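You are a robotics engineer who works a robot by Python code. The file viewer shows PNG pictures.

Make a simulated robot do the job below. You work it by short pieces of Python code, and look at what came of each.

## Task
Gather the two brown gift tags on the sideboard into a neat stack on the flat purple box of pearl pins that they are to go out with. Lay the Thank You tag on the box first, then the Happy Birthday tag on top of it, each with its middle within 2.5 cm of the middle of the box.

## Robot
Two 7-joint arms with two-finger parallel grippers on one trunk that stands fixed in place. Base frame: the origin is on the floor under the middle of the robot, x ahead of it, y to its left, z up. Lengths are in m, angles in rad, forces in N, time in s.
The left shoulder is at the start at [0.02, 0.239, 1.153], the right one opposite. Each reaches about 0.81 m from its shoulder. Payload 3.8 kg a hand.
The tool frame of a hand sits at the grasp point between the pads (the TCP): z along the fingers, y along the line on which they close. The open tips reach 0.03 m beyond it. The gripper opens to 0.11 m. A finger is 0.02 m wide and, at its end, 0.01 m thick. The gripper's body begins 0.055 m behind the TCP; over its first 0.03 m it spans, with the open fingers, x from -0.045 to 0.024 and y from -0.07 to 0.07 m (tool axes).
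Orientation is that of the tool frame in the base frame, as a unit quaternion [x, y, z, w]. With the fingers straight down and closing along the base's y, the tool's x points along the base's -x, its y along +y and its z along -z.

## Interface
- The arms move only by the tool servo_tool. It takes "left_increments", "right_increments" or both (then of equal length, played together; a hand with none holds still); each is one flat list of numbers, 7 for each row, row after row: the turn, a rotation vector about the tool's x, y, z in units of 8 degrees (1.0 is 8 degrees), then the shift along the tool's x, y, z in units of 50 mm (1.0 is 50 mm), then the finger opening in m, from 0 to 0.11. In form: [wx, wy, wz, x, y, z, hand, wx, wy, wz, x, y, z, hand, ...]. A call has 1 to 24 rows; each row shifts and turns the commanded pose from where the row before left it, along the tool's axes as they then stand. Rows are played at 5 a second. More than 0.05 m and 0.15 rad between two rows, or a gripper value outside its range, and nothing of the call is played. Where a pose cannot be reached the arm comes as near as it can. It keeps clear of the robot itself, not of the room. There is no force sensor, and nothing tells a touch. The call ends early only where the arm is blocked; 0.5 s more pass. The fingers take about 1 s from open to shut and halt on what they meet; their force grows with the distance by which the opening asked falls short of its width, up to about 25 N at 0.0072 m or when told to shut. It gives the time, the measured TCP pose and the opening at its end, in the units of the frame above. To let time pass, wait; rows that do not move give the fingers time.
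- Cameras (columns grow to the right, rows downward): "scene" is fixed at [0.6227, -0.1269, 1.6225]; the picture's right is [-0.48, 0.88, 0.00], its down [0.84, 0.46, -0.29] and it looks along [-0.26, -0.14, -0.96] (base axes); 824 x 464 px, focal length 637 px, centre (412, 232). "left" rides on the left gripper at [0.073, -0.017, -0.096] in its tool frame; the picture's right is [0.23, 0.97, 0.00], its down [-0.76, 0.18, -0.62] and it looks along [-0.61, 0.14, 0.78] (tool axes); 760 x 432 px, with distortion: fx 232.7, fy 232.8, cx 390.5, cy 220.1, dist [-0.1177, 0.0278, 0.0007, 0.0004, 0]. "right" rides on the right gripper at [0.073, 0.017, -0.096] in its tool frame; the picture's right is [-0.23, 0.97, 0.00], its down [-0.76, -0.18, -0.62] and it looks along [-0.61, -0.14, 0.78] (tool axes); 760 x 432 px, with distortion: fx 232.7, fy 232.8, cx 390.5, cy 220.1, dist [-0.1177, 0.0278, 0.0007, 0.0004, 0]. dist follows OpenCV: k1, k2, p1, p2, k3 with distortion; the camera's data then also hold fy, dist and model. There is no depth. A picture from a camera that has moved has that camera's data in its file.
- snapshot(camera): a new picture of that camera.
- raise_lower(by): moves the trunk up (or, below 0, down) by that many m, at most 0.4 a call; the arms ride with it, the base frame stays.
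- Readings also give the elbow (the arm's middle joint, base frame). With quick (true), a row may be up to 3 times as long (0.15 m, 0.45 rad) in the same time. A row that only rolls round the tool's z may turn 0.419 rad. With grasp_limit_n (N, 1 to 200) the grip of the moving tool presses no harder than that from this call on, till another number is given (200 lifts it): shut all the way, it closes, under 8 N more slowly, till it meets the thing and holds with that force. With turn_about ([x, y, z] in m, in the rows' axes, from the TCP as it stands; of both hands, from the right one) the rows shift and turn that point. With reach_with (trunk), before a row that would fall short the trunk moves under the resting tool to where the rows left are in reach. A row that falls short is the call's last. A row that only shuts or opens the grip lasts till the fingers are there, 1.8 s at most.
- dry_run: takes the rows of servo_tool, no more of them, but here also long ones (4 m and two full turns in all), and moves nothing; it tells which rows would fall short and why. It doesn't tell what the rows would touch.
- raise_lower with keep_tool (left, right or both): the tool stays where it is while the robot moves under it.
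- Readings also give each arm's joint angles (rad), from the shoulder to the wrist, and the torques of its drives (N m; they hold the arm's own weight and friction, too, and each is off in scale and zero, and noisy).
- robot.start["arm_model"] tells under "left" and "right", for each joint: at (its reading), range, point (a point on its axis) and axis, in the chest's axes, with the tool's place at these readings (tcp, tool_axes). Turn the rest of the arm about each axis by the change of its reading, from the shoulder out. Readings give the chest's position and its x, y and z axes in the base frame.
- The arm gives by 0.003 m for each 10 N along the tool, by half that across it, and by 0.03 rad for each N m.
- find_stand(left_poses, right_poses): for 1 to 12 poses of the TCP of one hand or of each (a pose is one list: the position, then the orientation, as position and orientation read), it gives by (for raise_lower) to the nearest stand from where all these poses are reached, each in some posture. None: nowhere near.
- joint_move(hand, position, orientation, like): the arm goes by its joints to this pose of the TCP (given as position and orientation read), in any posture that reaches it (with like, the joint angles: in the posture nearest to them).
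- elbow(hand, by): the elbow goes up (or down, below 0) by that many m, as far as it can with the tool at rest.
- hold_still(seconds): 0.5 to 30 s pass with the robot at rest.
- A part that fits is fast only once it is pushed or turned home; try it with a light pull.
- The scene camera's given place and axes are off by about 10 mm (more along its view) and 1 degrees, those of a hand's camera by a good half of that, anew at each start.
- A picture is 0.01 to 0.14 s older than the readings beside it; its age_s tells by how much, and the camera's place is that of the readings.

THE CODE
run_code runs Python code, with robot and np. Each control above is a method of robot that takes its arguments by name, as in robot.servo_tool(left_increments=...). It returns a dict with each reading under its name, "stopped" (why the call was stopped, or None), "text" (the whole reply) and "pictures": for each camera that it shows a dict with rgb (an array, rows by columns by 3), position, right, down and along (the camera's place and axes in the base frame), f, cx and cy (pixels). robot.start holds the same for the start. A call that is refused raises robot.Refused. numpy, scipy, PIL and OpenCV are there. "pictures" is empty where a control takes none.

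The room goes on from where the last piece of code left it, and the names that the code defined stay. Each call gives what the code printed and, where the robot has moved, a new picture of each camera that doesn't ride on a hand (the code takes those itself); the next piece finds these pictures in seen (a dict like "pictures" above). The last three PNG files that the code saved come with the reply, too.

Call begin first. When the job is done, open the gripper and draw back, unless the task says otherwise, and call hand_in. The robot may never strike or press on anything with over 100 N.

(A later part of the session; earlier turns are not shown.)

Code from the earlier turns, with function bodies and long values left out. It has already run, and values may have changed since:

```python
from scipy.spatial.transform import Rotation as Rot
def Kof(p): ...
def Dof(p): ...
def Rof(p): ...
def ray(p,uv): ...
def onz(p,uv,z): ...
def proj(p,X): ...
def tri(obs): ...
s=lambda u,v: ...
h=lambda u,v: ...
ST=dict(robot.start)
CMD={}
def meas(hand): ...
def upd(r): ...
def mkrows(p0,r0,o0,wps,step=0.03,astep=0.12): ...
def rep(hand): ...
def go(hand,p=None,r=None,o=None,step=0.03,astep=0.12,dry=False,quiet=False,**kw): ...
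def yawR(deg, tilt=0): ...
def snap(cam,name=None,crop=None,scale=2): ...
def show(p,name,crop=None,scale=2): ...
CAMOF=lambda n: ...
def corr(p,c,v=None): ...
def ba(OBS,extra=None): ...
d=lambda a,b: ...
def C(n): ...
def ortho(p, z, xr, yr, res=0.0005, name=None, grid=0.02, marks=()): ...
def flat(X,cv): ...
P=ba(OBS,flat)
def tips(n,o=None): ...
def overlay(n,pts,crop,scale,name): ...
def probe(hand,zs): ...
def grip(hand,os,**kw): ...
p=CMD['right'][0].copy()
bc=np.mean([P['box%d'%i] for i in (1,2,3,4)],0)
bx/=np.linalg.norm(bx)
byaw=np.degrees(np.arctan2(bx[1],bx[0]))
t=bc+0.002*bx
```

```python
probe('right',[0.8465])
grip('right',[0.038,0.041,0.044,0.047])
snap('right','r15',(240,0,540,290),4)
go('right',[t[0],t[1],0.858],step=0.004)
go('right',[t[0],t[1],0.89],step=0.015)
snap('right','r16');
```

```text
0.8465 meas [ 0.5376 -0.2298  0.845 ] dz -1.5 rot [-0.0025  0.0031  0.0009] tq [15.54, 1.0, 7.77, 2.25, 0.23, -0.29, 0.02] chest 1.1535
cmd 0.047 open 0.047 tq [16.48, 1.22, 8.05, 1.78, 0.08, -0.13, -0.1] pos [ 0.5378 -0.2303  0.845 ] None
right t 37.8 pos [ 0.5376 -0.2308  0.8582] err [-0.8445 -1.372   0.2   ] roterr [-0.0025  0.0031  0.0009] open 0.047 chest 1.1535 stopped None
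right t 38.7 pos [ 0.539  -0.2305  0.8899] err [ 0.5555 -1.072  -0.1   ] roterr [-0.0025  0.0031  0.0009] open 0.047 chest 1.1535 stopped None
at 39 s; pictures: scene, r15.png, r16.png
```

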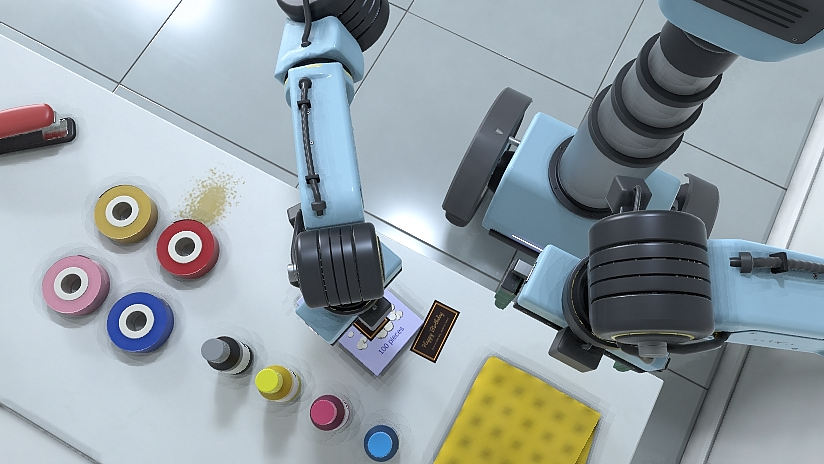

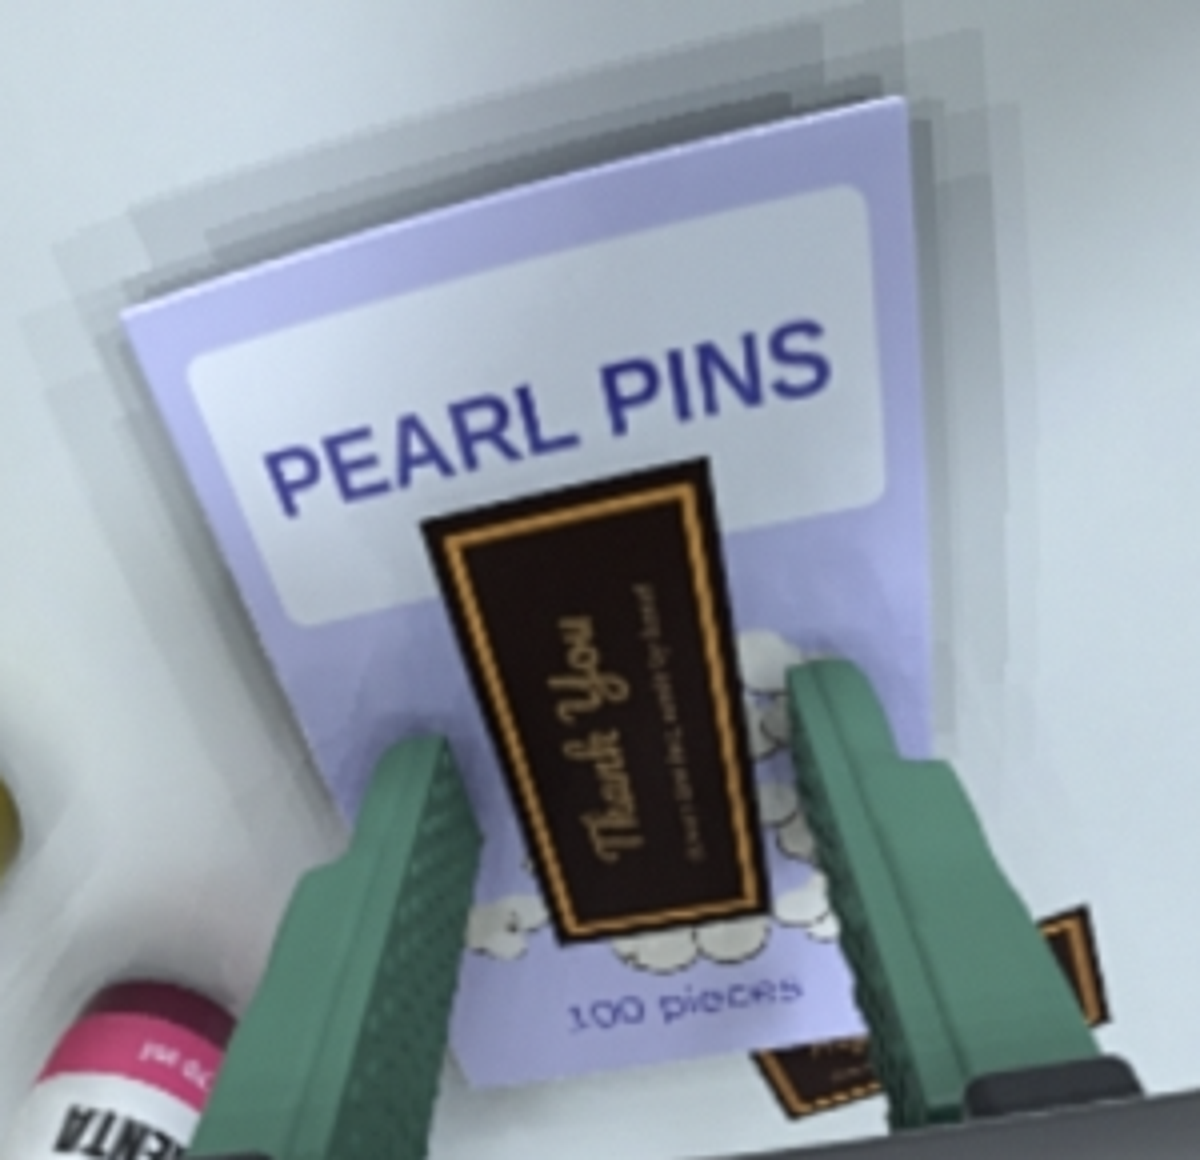

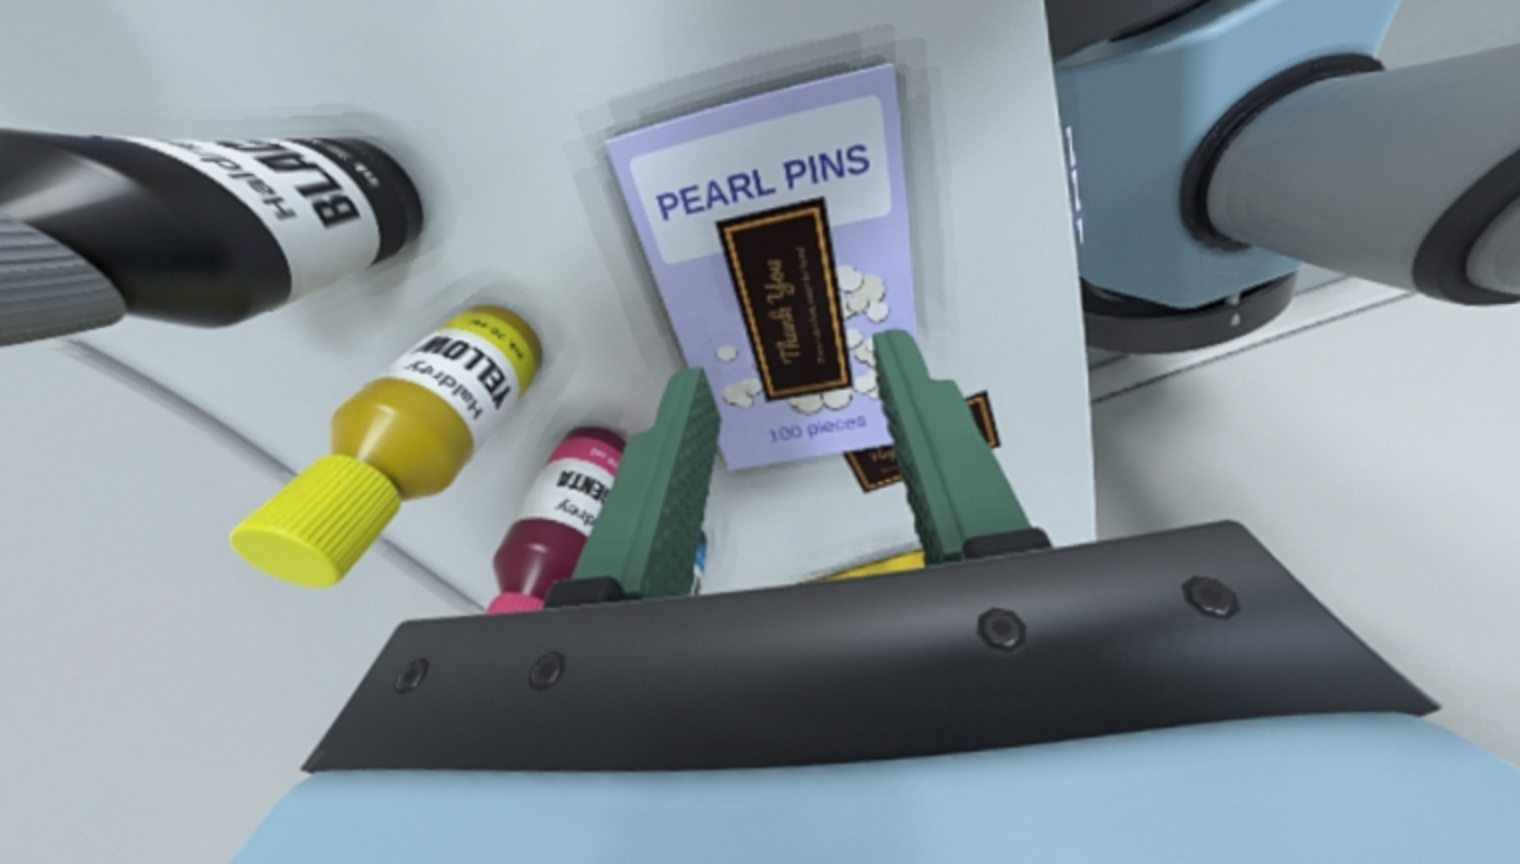

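```python
S1=snap('scene','S1',(380,270,500,390),8)
print('wall',[onz(C('S1'),uv,0) for uv in[(820,100),(785,195),(700,430)]])
print('table corner',onz(C('S1'),(663,378),0.8))
ortho(C('S1'),0.800,(0.42,0.62),(-0.26,-0.04),0.0002,'o_s1',grid=0.01)
print([onz(C('r16'),h(*uv),0.8155) for uv in[(717,221),(825,197),(853,387),(768,401)]])
```

```text
wall [array([-0.6831,  0.5042,  0.    ]), array([-0.364,  0.511, -0.   ]), array([0.3157, 0.5288, 0.    ])]
table corner [0.4275 0.1465 0.8   ]
[array([ 0.5462, -0.2723,  0.8155]), array([ 0.5112, -0.2638,  0.8155]), array([ 0.5286, -0.1925,  0.8155]), array([ 0.5629, -0.2012,  0.8155])]
at 39 s; pictures: S1.png, o_s1.png
```

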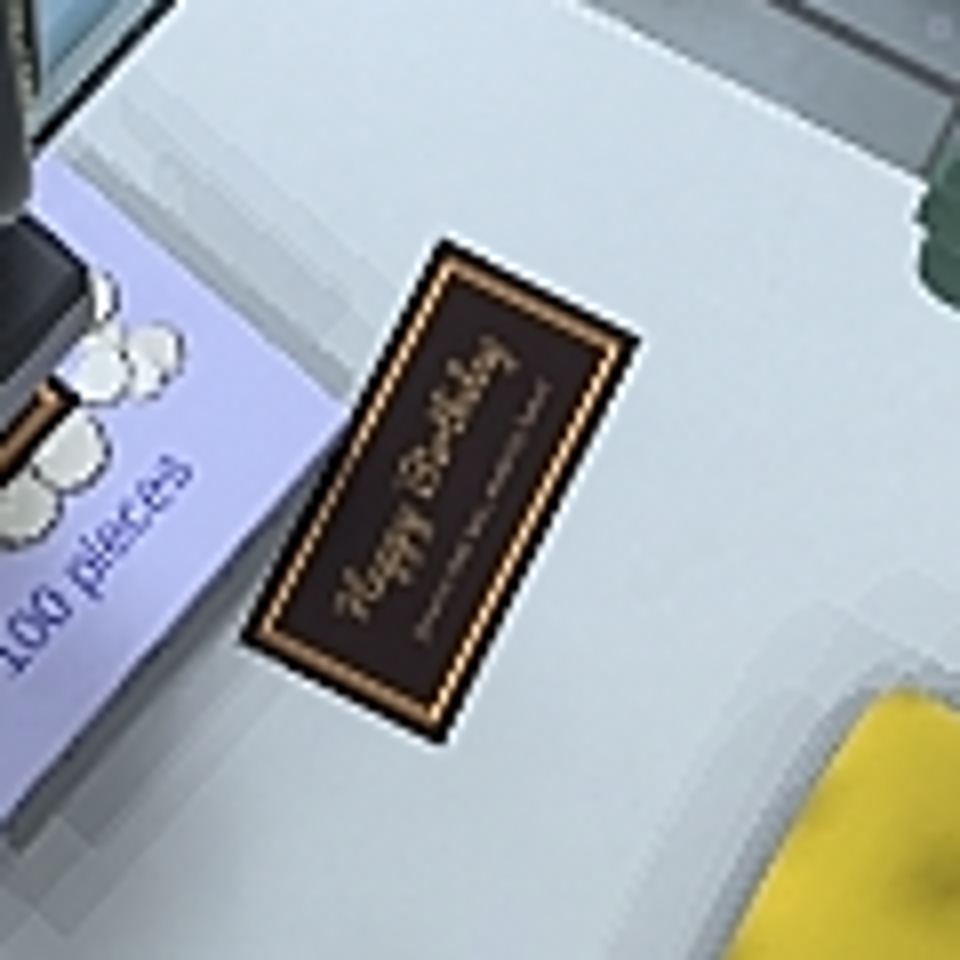

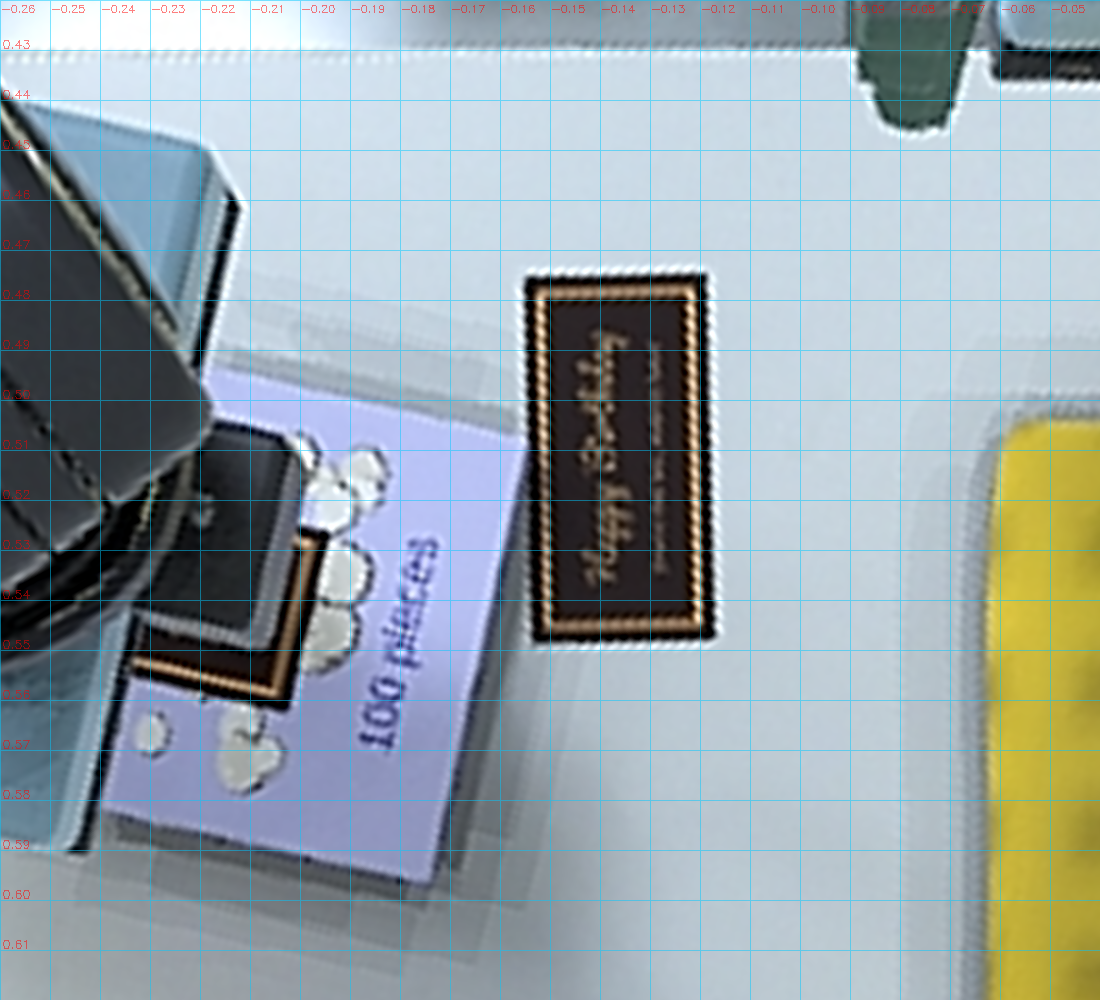

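```python
go('left',[0.46,0.12,1.065]); print(ST['left_elbow'])
go('right',[0.51,-0.19,0.895],yawR(40))
go('right',[0.489,-0.1365,0.88],yawR(1.5))
go('right',[0.489,-0.1365,0.856],step=0.012)
upd(robot.hold_still(seconds=0.5)); rep('right'); print(ST['right_joint angles'],ST['right_elbow'])
snap('right','r17')
ortho(C('r17'),0.800,(0.44,0.58),(-0.22,-0.05),0.00015,'o_r17',grid=0.01,marks=tips('r17'));
```

```text
left t 40.3 pos [0.4591 0.1191 1.0643] err [-0.9 -0.9 -0.7] roterr [-0.002 -0.     0.   ] open 0.1099 chest 1.1504 stopped None
[0.3122, 0.3732, 1.1919]
right t 41.9 pos [ 0.5096 -0.1893  0.8945] err [-0.4  0.7 -0.5] roterr [-0.0063 -0.0002 -0.0002] open 0.047 chest 1.1504 stopped None
right t 43.5 pos [ 0.4887 -0.1378  0.8786] err [-0.3 -1.3 -1.4] roterr [-0.008   0.0019  0.0018] open 0.047 chest 1.152 stopped None
right t 44.2 pos [ 0.4888 -0.1372  0.855 ] err [-0.2 -0.7 -1. ] roterr [-0.004   0.0019  0.0058] open 0.047 chest 1.152 stopped None
right t 44.7 pos [ 0.4887 -0.1373  0.8554] err [-0.3 -0.8 -0.6] roterr [-0.004   0.0019  0.0058] open 0.047 chest 1.152 stopped None
[1.0, 0.429, -1.047, 1.515, 1.031, -1.775, 0.86] [0.2811, -0.3494, 0.9971]
at 45 s; pictures: scene, r17.png, o_r17.png
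```

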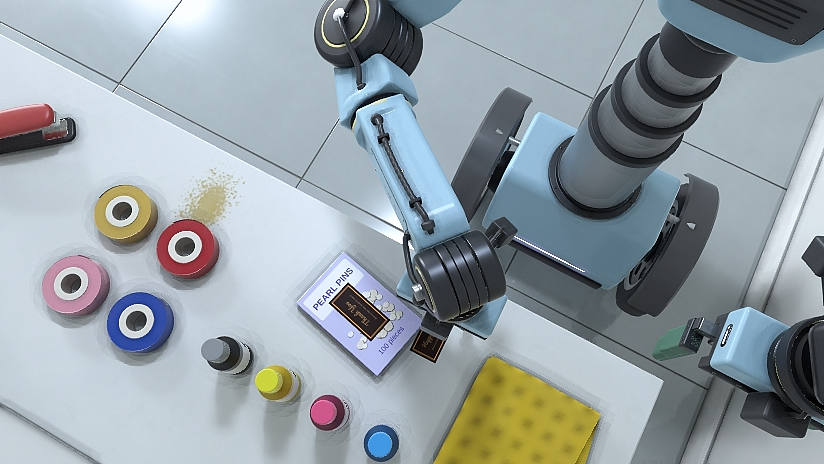

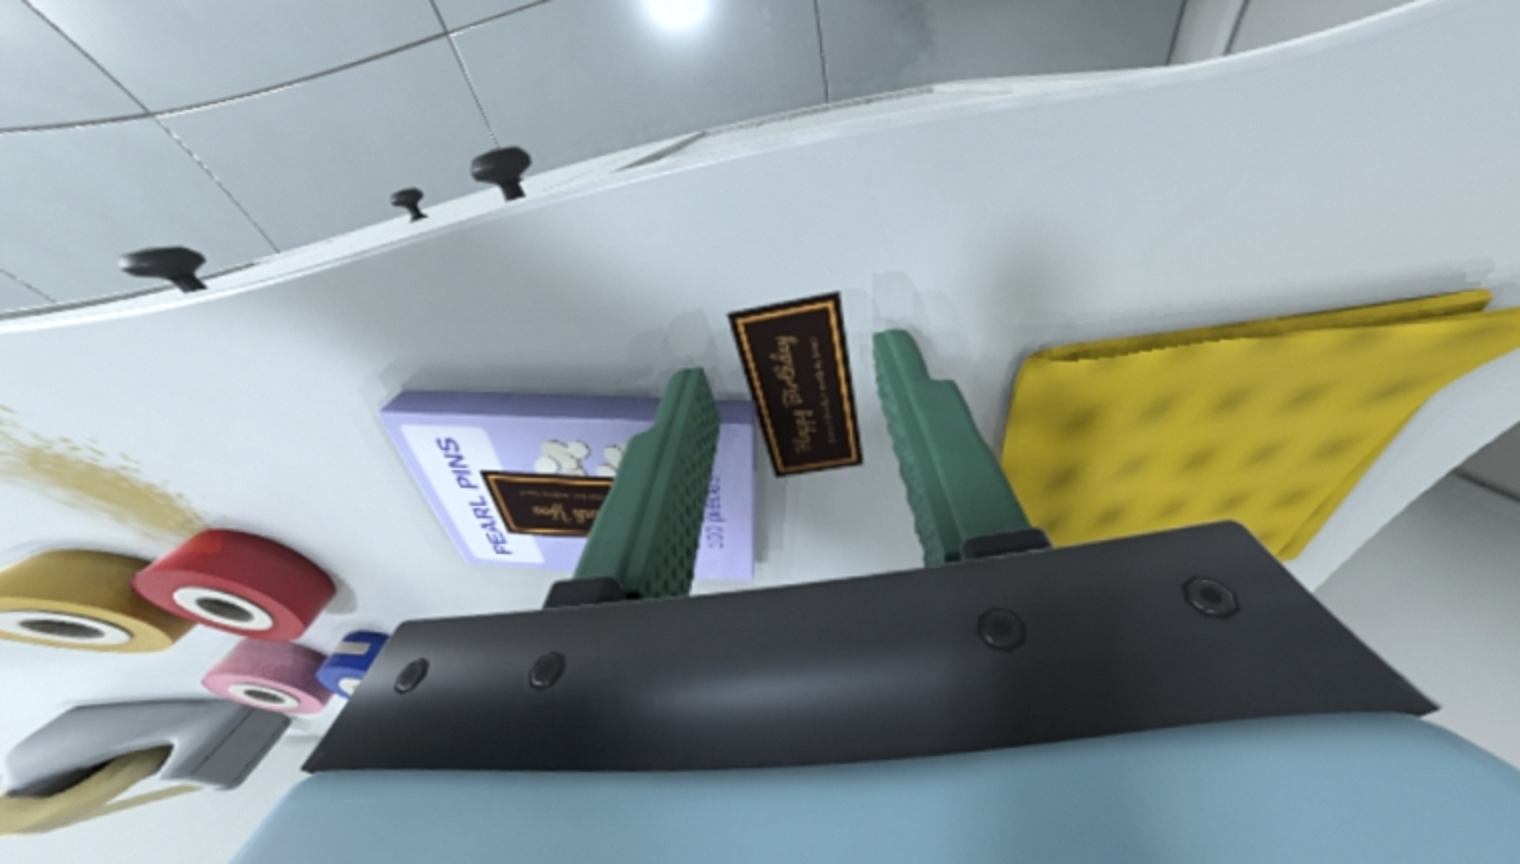

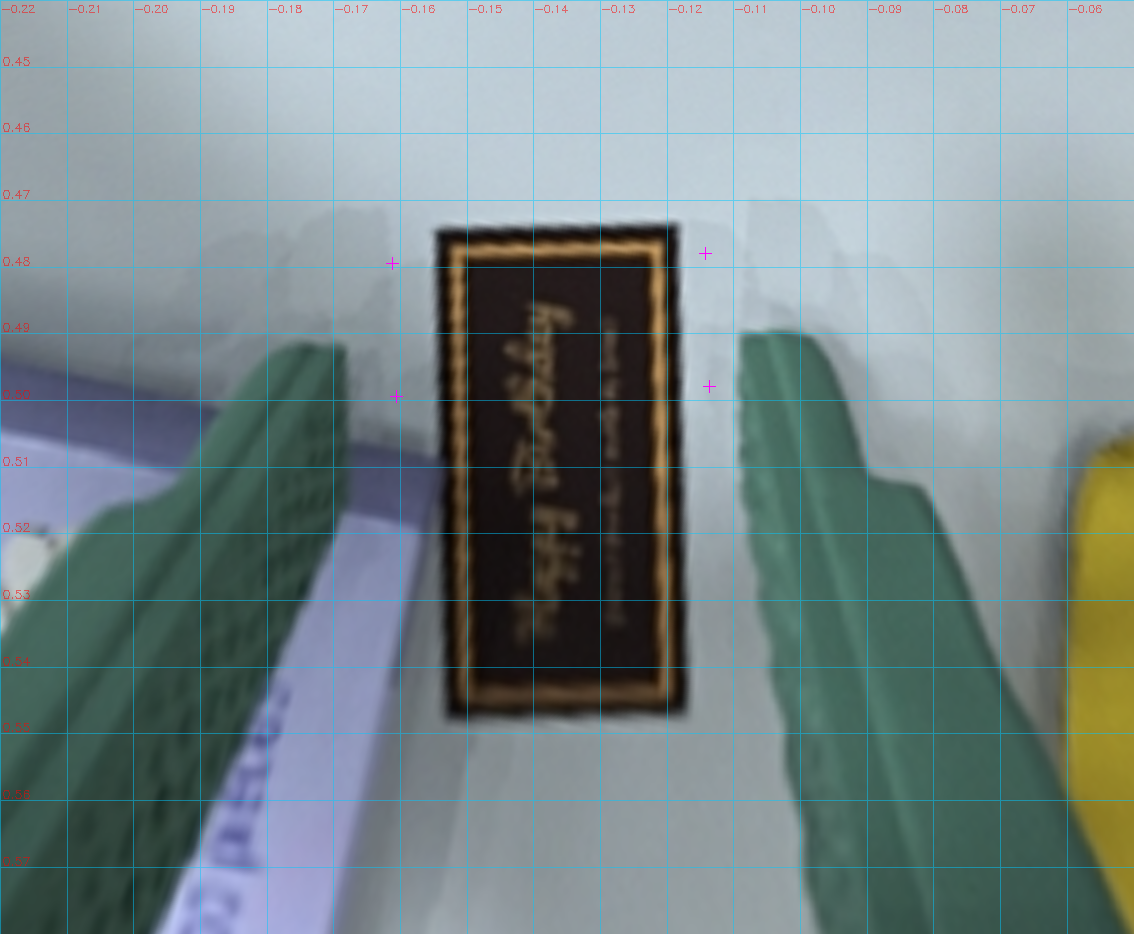

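```python
go('right',[0.488,-0.1355,0.838],Rot.from_rotvec([0.003,-0.001,-0.004])*yawR(1.4),step=0.006)
snap('right','r18',(280,90,520,290),5)
probe('right',[0.834,0.832,0.831,0.830,0.829])
print((meas('right')[1]*yawR(1.4).inv()).as_rotvec())
snap('right','r19',(280,90,520,290),5);
```

```text
right t 45.8 pos [ 0.4874 -0.1345  0.8353] err [-0.6  1.  -2.7] roterr [-0.007   0.001   0.0016] open 0.047 chest 1.152 stopped None
0.8340 meas [ 0.488  -0.1365  0.8334] dz -0.6 rot [-0.003  -0.001   0.0036] tq [15.02, 0.17, 8.29, 2.87, 0.06, -0.1, 0.01] chest 1.152
0.8320 meas [ 0.4868 -0.1359  0.8317] dz -0.3 rot [-0.003  -0.003   0.0016] tq [14.78, -0.49, 7.64, 2.43, 0.05, -0.11, -0.09] chest 1.152
0.8310 meas [ 0.4868 -0.1364  0.8304] dz -0.6 rot [-0.003  -0.003   0.0016] tq [14.89, -0.53, 7.92, 2.69, 0.09, -0.12, -0.06] chest 1.152
0.8300 meas [ 0.4879 -0.1357  0.8292] dz -0.8 rot [-0.003  -0.003   0.0016] tq [14.6, -0.62, 6.91, 2.74, 0.26, -0.25, 0.02] chest 1.152
0.8290 meas [ 0.4878 -0.1355  0.8292] dz 0.2 rot [-0.003  -0.003   0.0016] tq [13.05, -0.5, 6.44, 1.91, 0.05, 0.08, -0.08] chest 1.1521
[ 0.     -0.004  -0.0024]
at 48 s; pictures: scene, r18.png, r19.png
```

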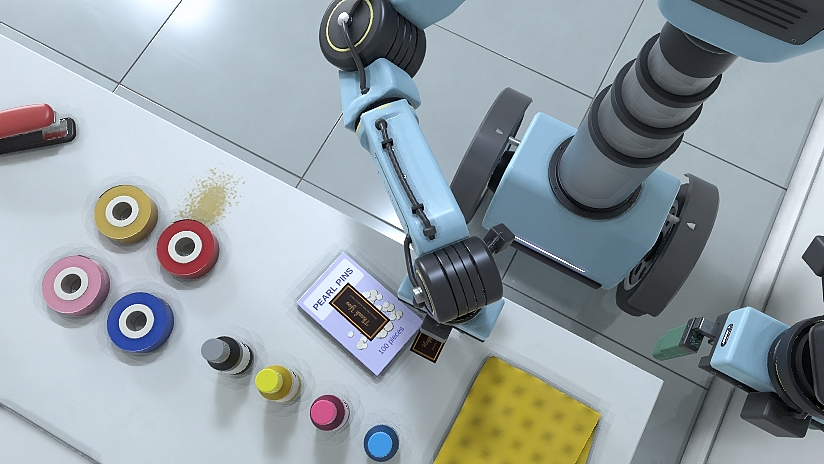

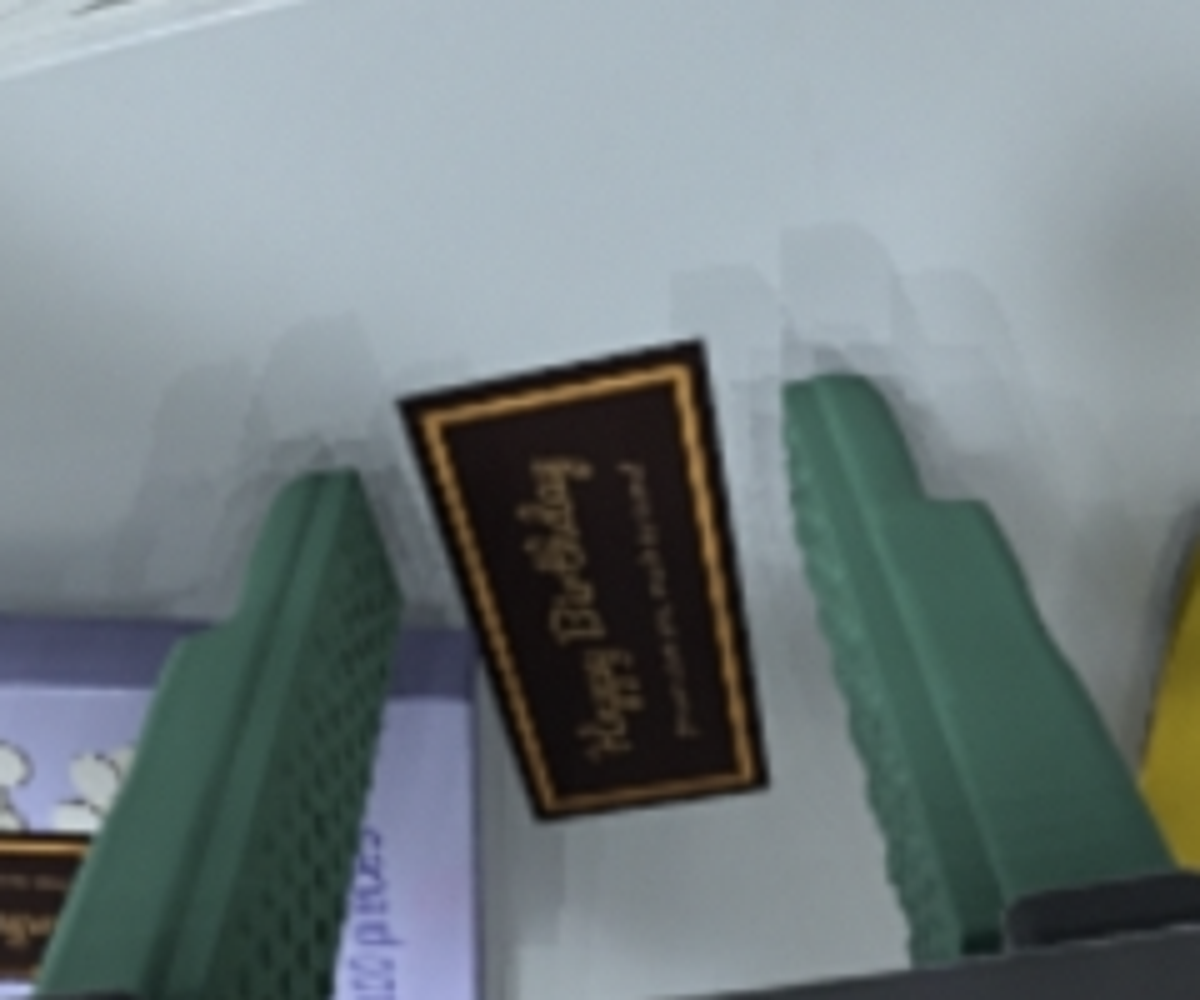

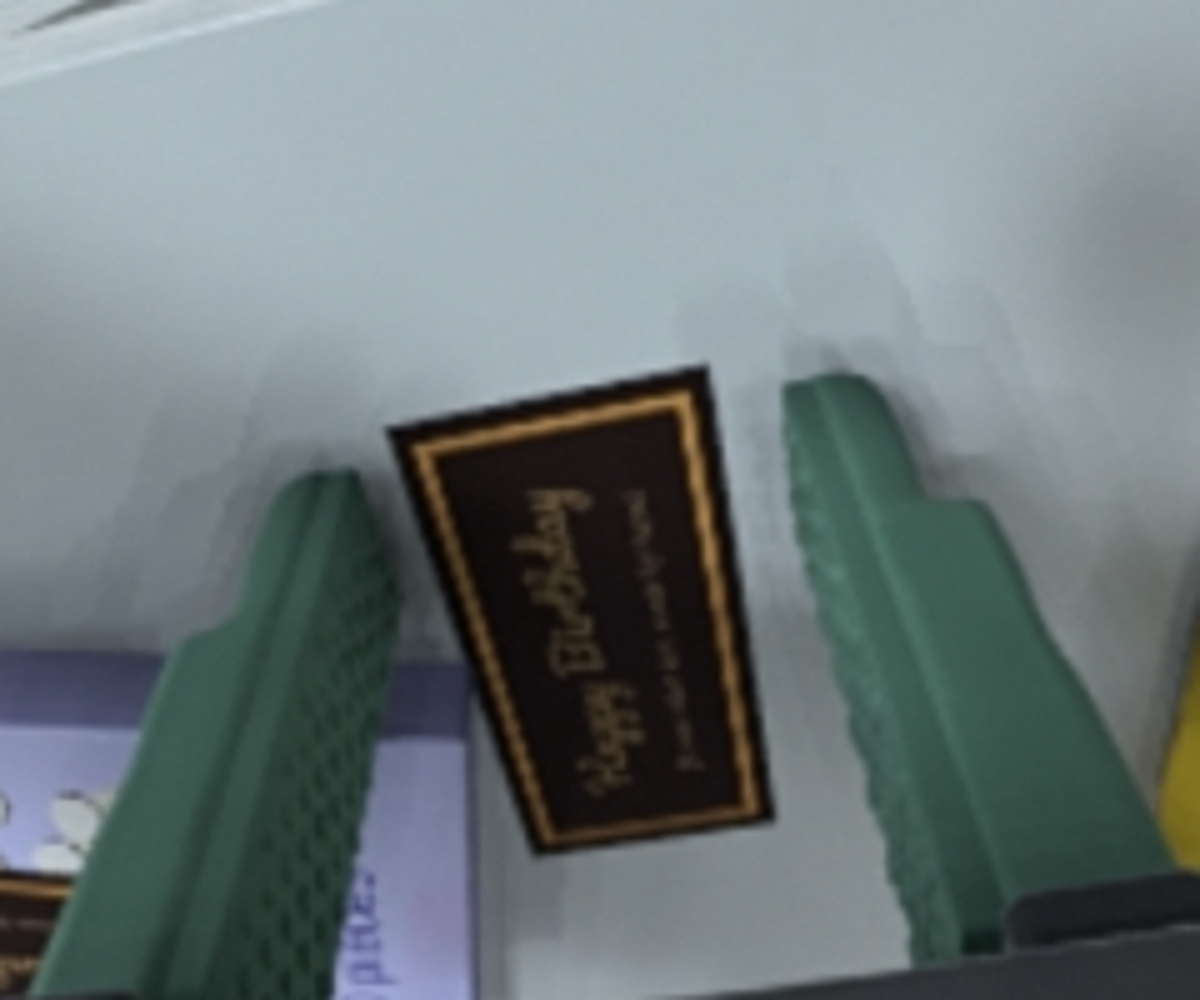

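```python
grip('right',[0.043,0.0395,0.0395])
snap('right','r20',(280,90,520,290),5)
grip('right',[0.0355,0.0355])
snap('right','r21',(280,90,520,290),5);
```

```text
cmd 0.0395 open 0.0401 tq [12.96, -0.45, 6.32, 2.04, 0.17, -0.04, -0.04] pos [ 0.488  -0.1354  0.8291] None
cmd 0.0355 open 0.0356 tq [13.03, -0.06, 6.3, 2.1, 0.13, -0.04, -0.04] pos [ 0.4881 -0.1353  0.8291] None
at 50 s; pictures: scene, r20.png, r21.png
```

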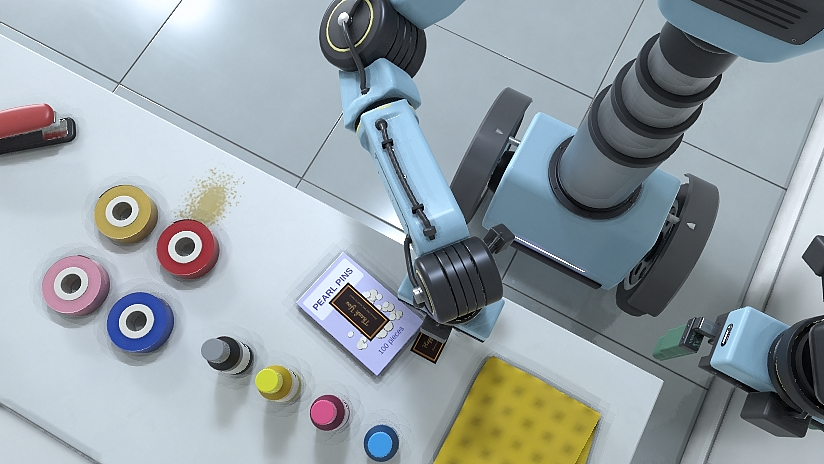

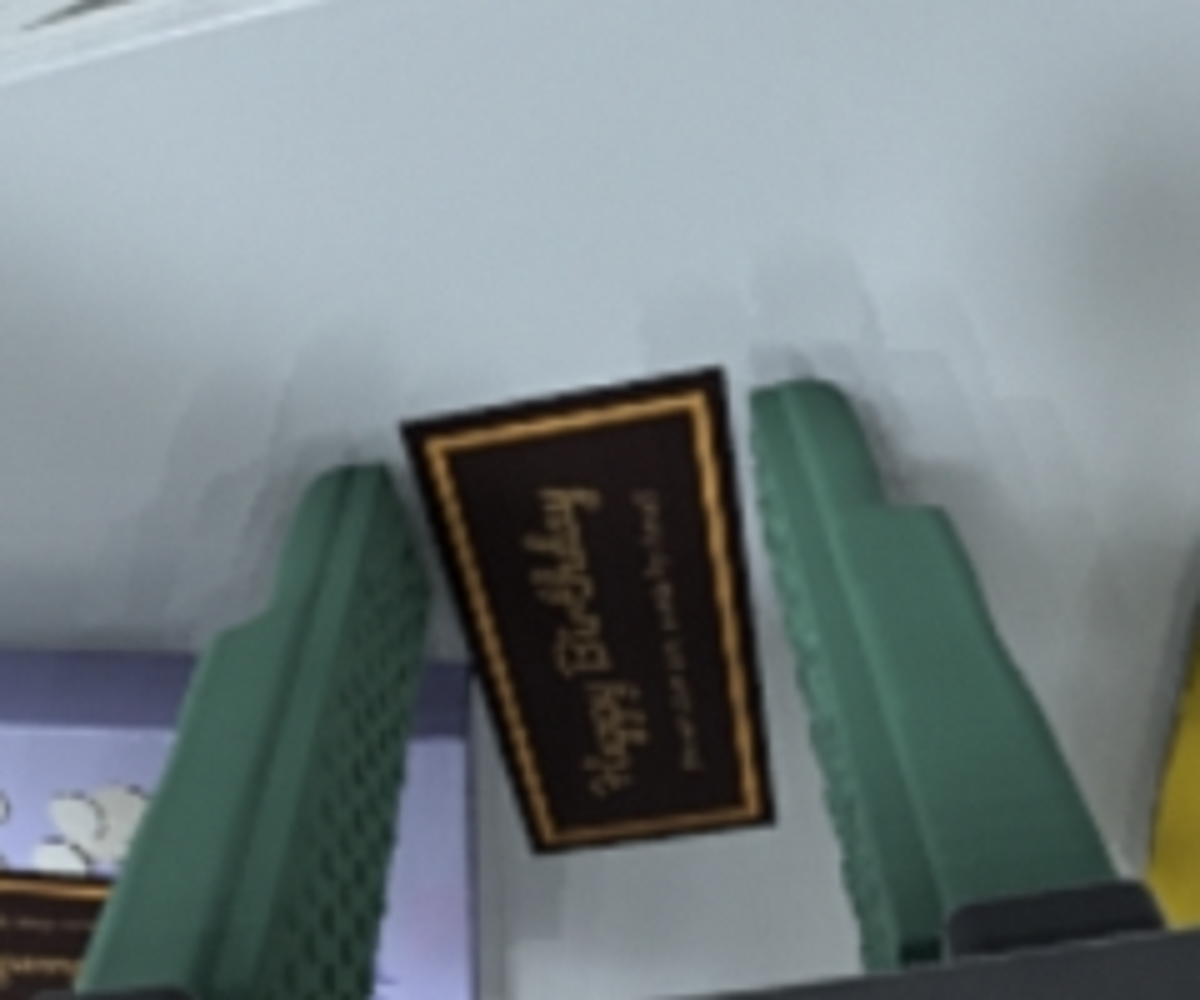

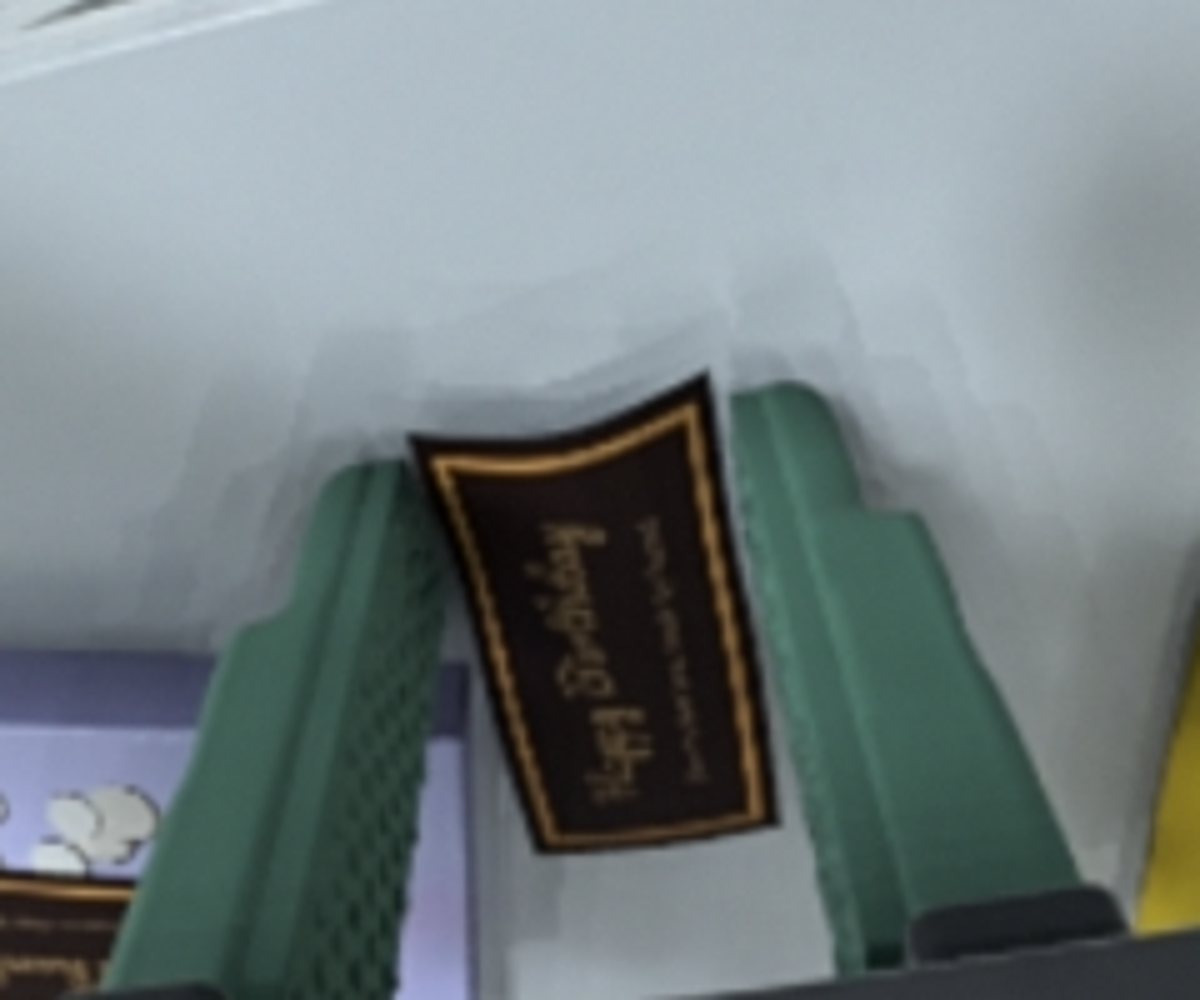

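```python
go('right',[0.488,-0.1355,0.832],step=0.001)
go('right',[0.488,-0.129,0.838],step=0.002)
upd(robot.hold_still(seconds=1.0))
snap('right','r22',(280,90,520,290),5)
snap('left','l2');
```

```text
right t 51.2 pos [ 0.4871 -0.1355  0.8318] err [-0.9  0.  -0.2] roterr [0.005  0.0011 0.0016] open 0.0354 chest 1.152 stopped None
right t 52.5 pos [ 0.4875 -0.1302  0.8382] err [-0.5 -1.2  0.2] roterr [ 0.005  -0.0009  0.0016] open 0.0354 chest 1.152 stopped None
at 54 s; pictures: scene, r22.png, l2.png
```

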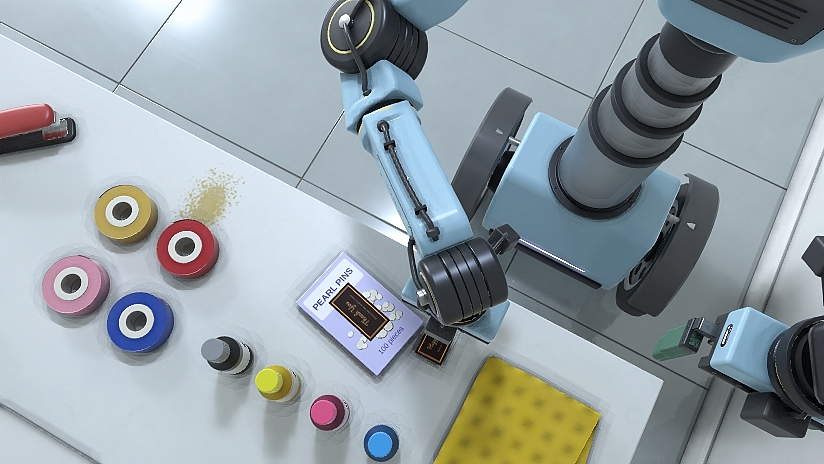

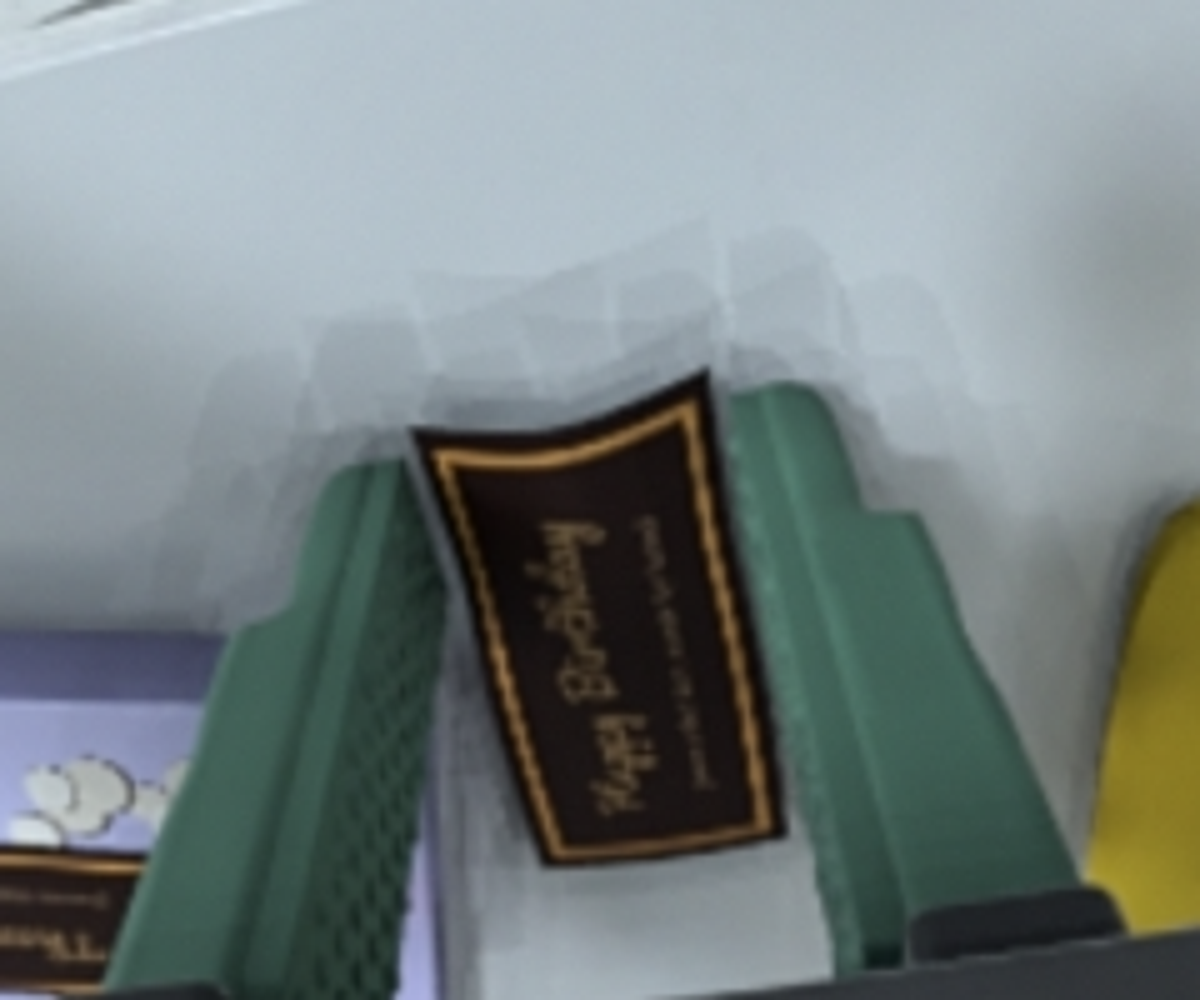

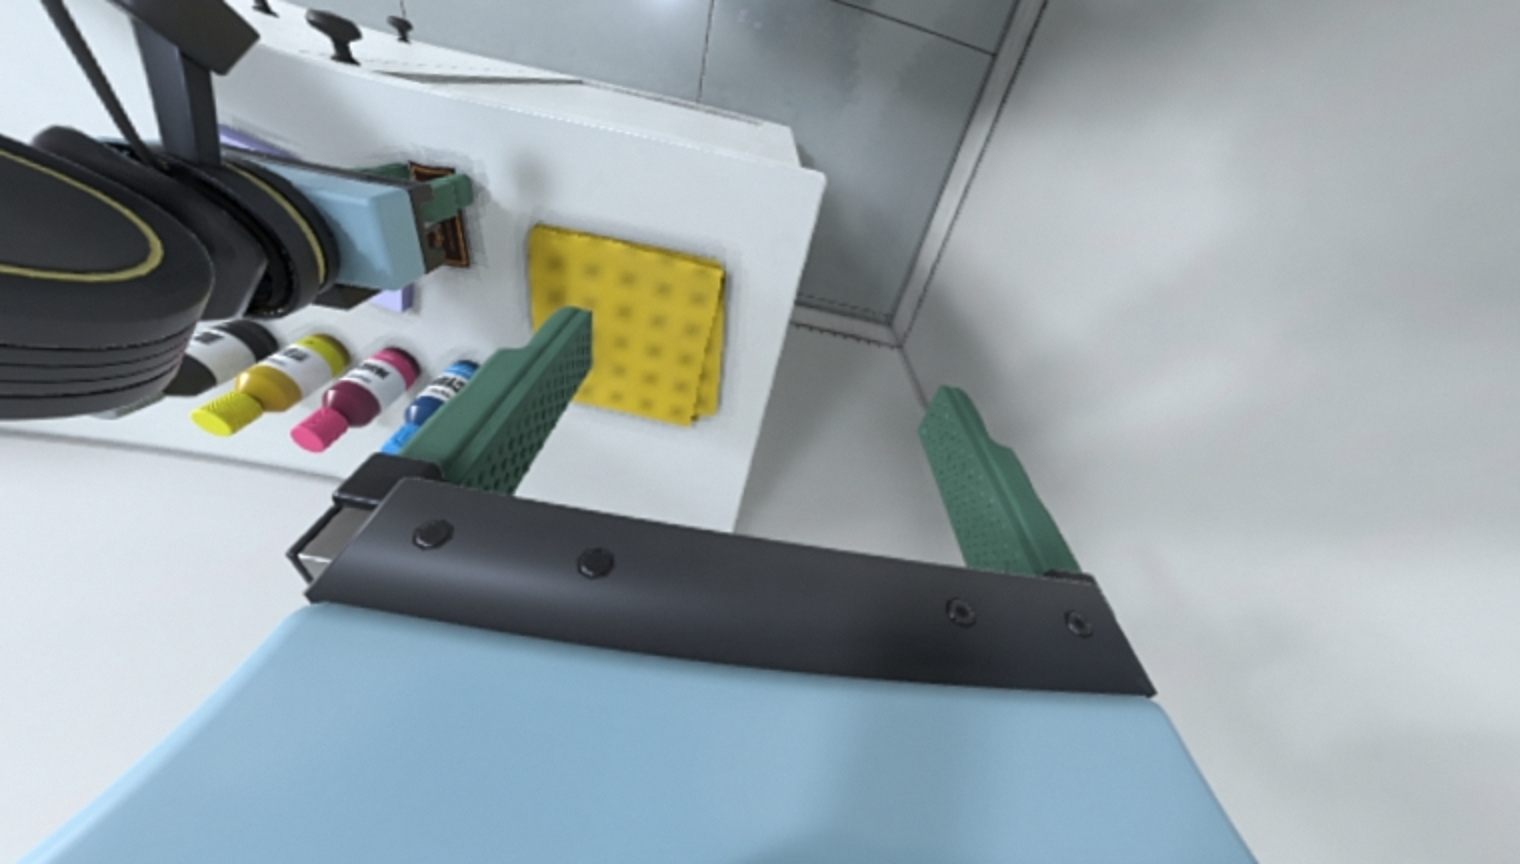

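```python
go('right',[0.488,-0.129,0.864],step=0.005)
snap('right','r23',(280,90,520,290),5)
TYc=np.array([0.5372,-0.2325]); u=np.array([np.cos(np.radians(76.5)),np.sin(np.radians(76.5))])
t2=TYc-0.0228*u
go('right',[t2[0],t2[1],0.864],yawR(76.5),step=0.007,astep=0.055)
upd(robot.hold_still(seconds=0.5)); rep('right')
snap('right','r24',(240,0,540,290),4);
```

```text
right t 55.2 pos [ 0.4872 -0.1292  0.8623] err [-0.8 -0.2 -1.7] roterr [ 0.005  -0.0009  0.0016] open 0.0354 chest 1.1532 stopped None
right t 60.3 pos [ 0.5315 -0.255   0.8635] err [-0.3774 -0.33   -0.5   ] roterr [ 0.0031  0.0025 -0.0026] open 0.0354 chest 1.1532 stopped None
right t 60.8 pos [ 0.5314 -0.2548  0.8635] err [-0.4774 -0.13   -0.5   ] roterr [ 0.0031  0.0025 -0.0026] open 0.0354 chest 1.1532 stopped None
at 61 s; pictures: scene, r23.png, r24.png
```

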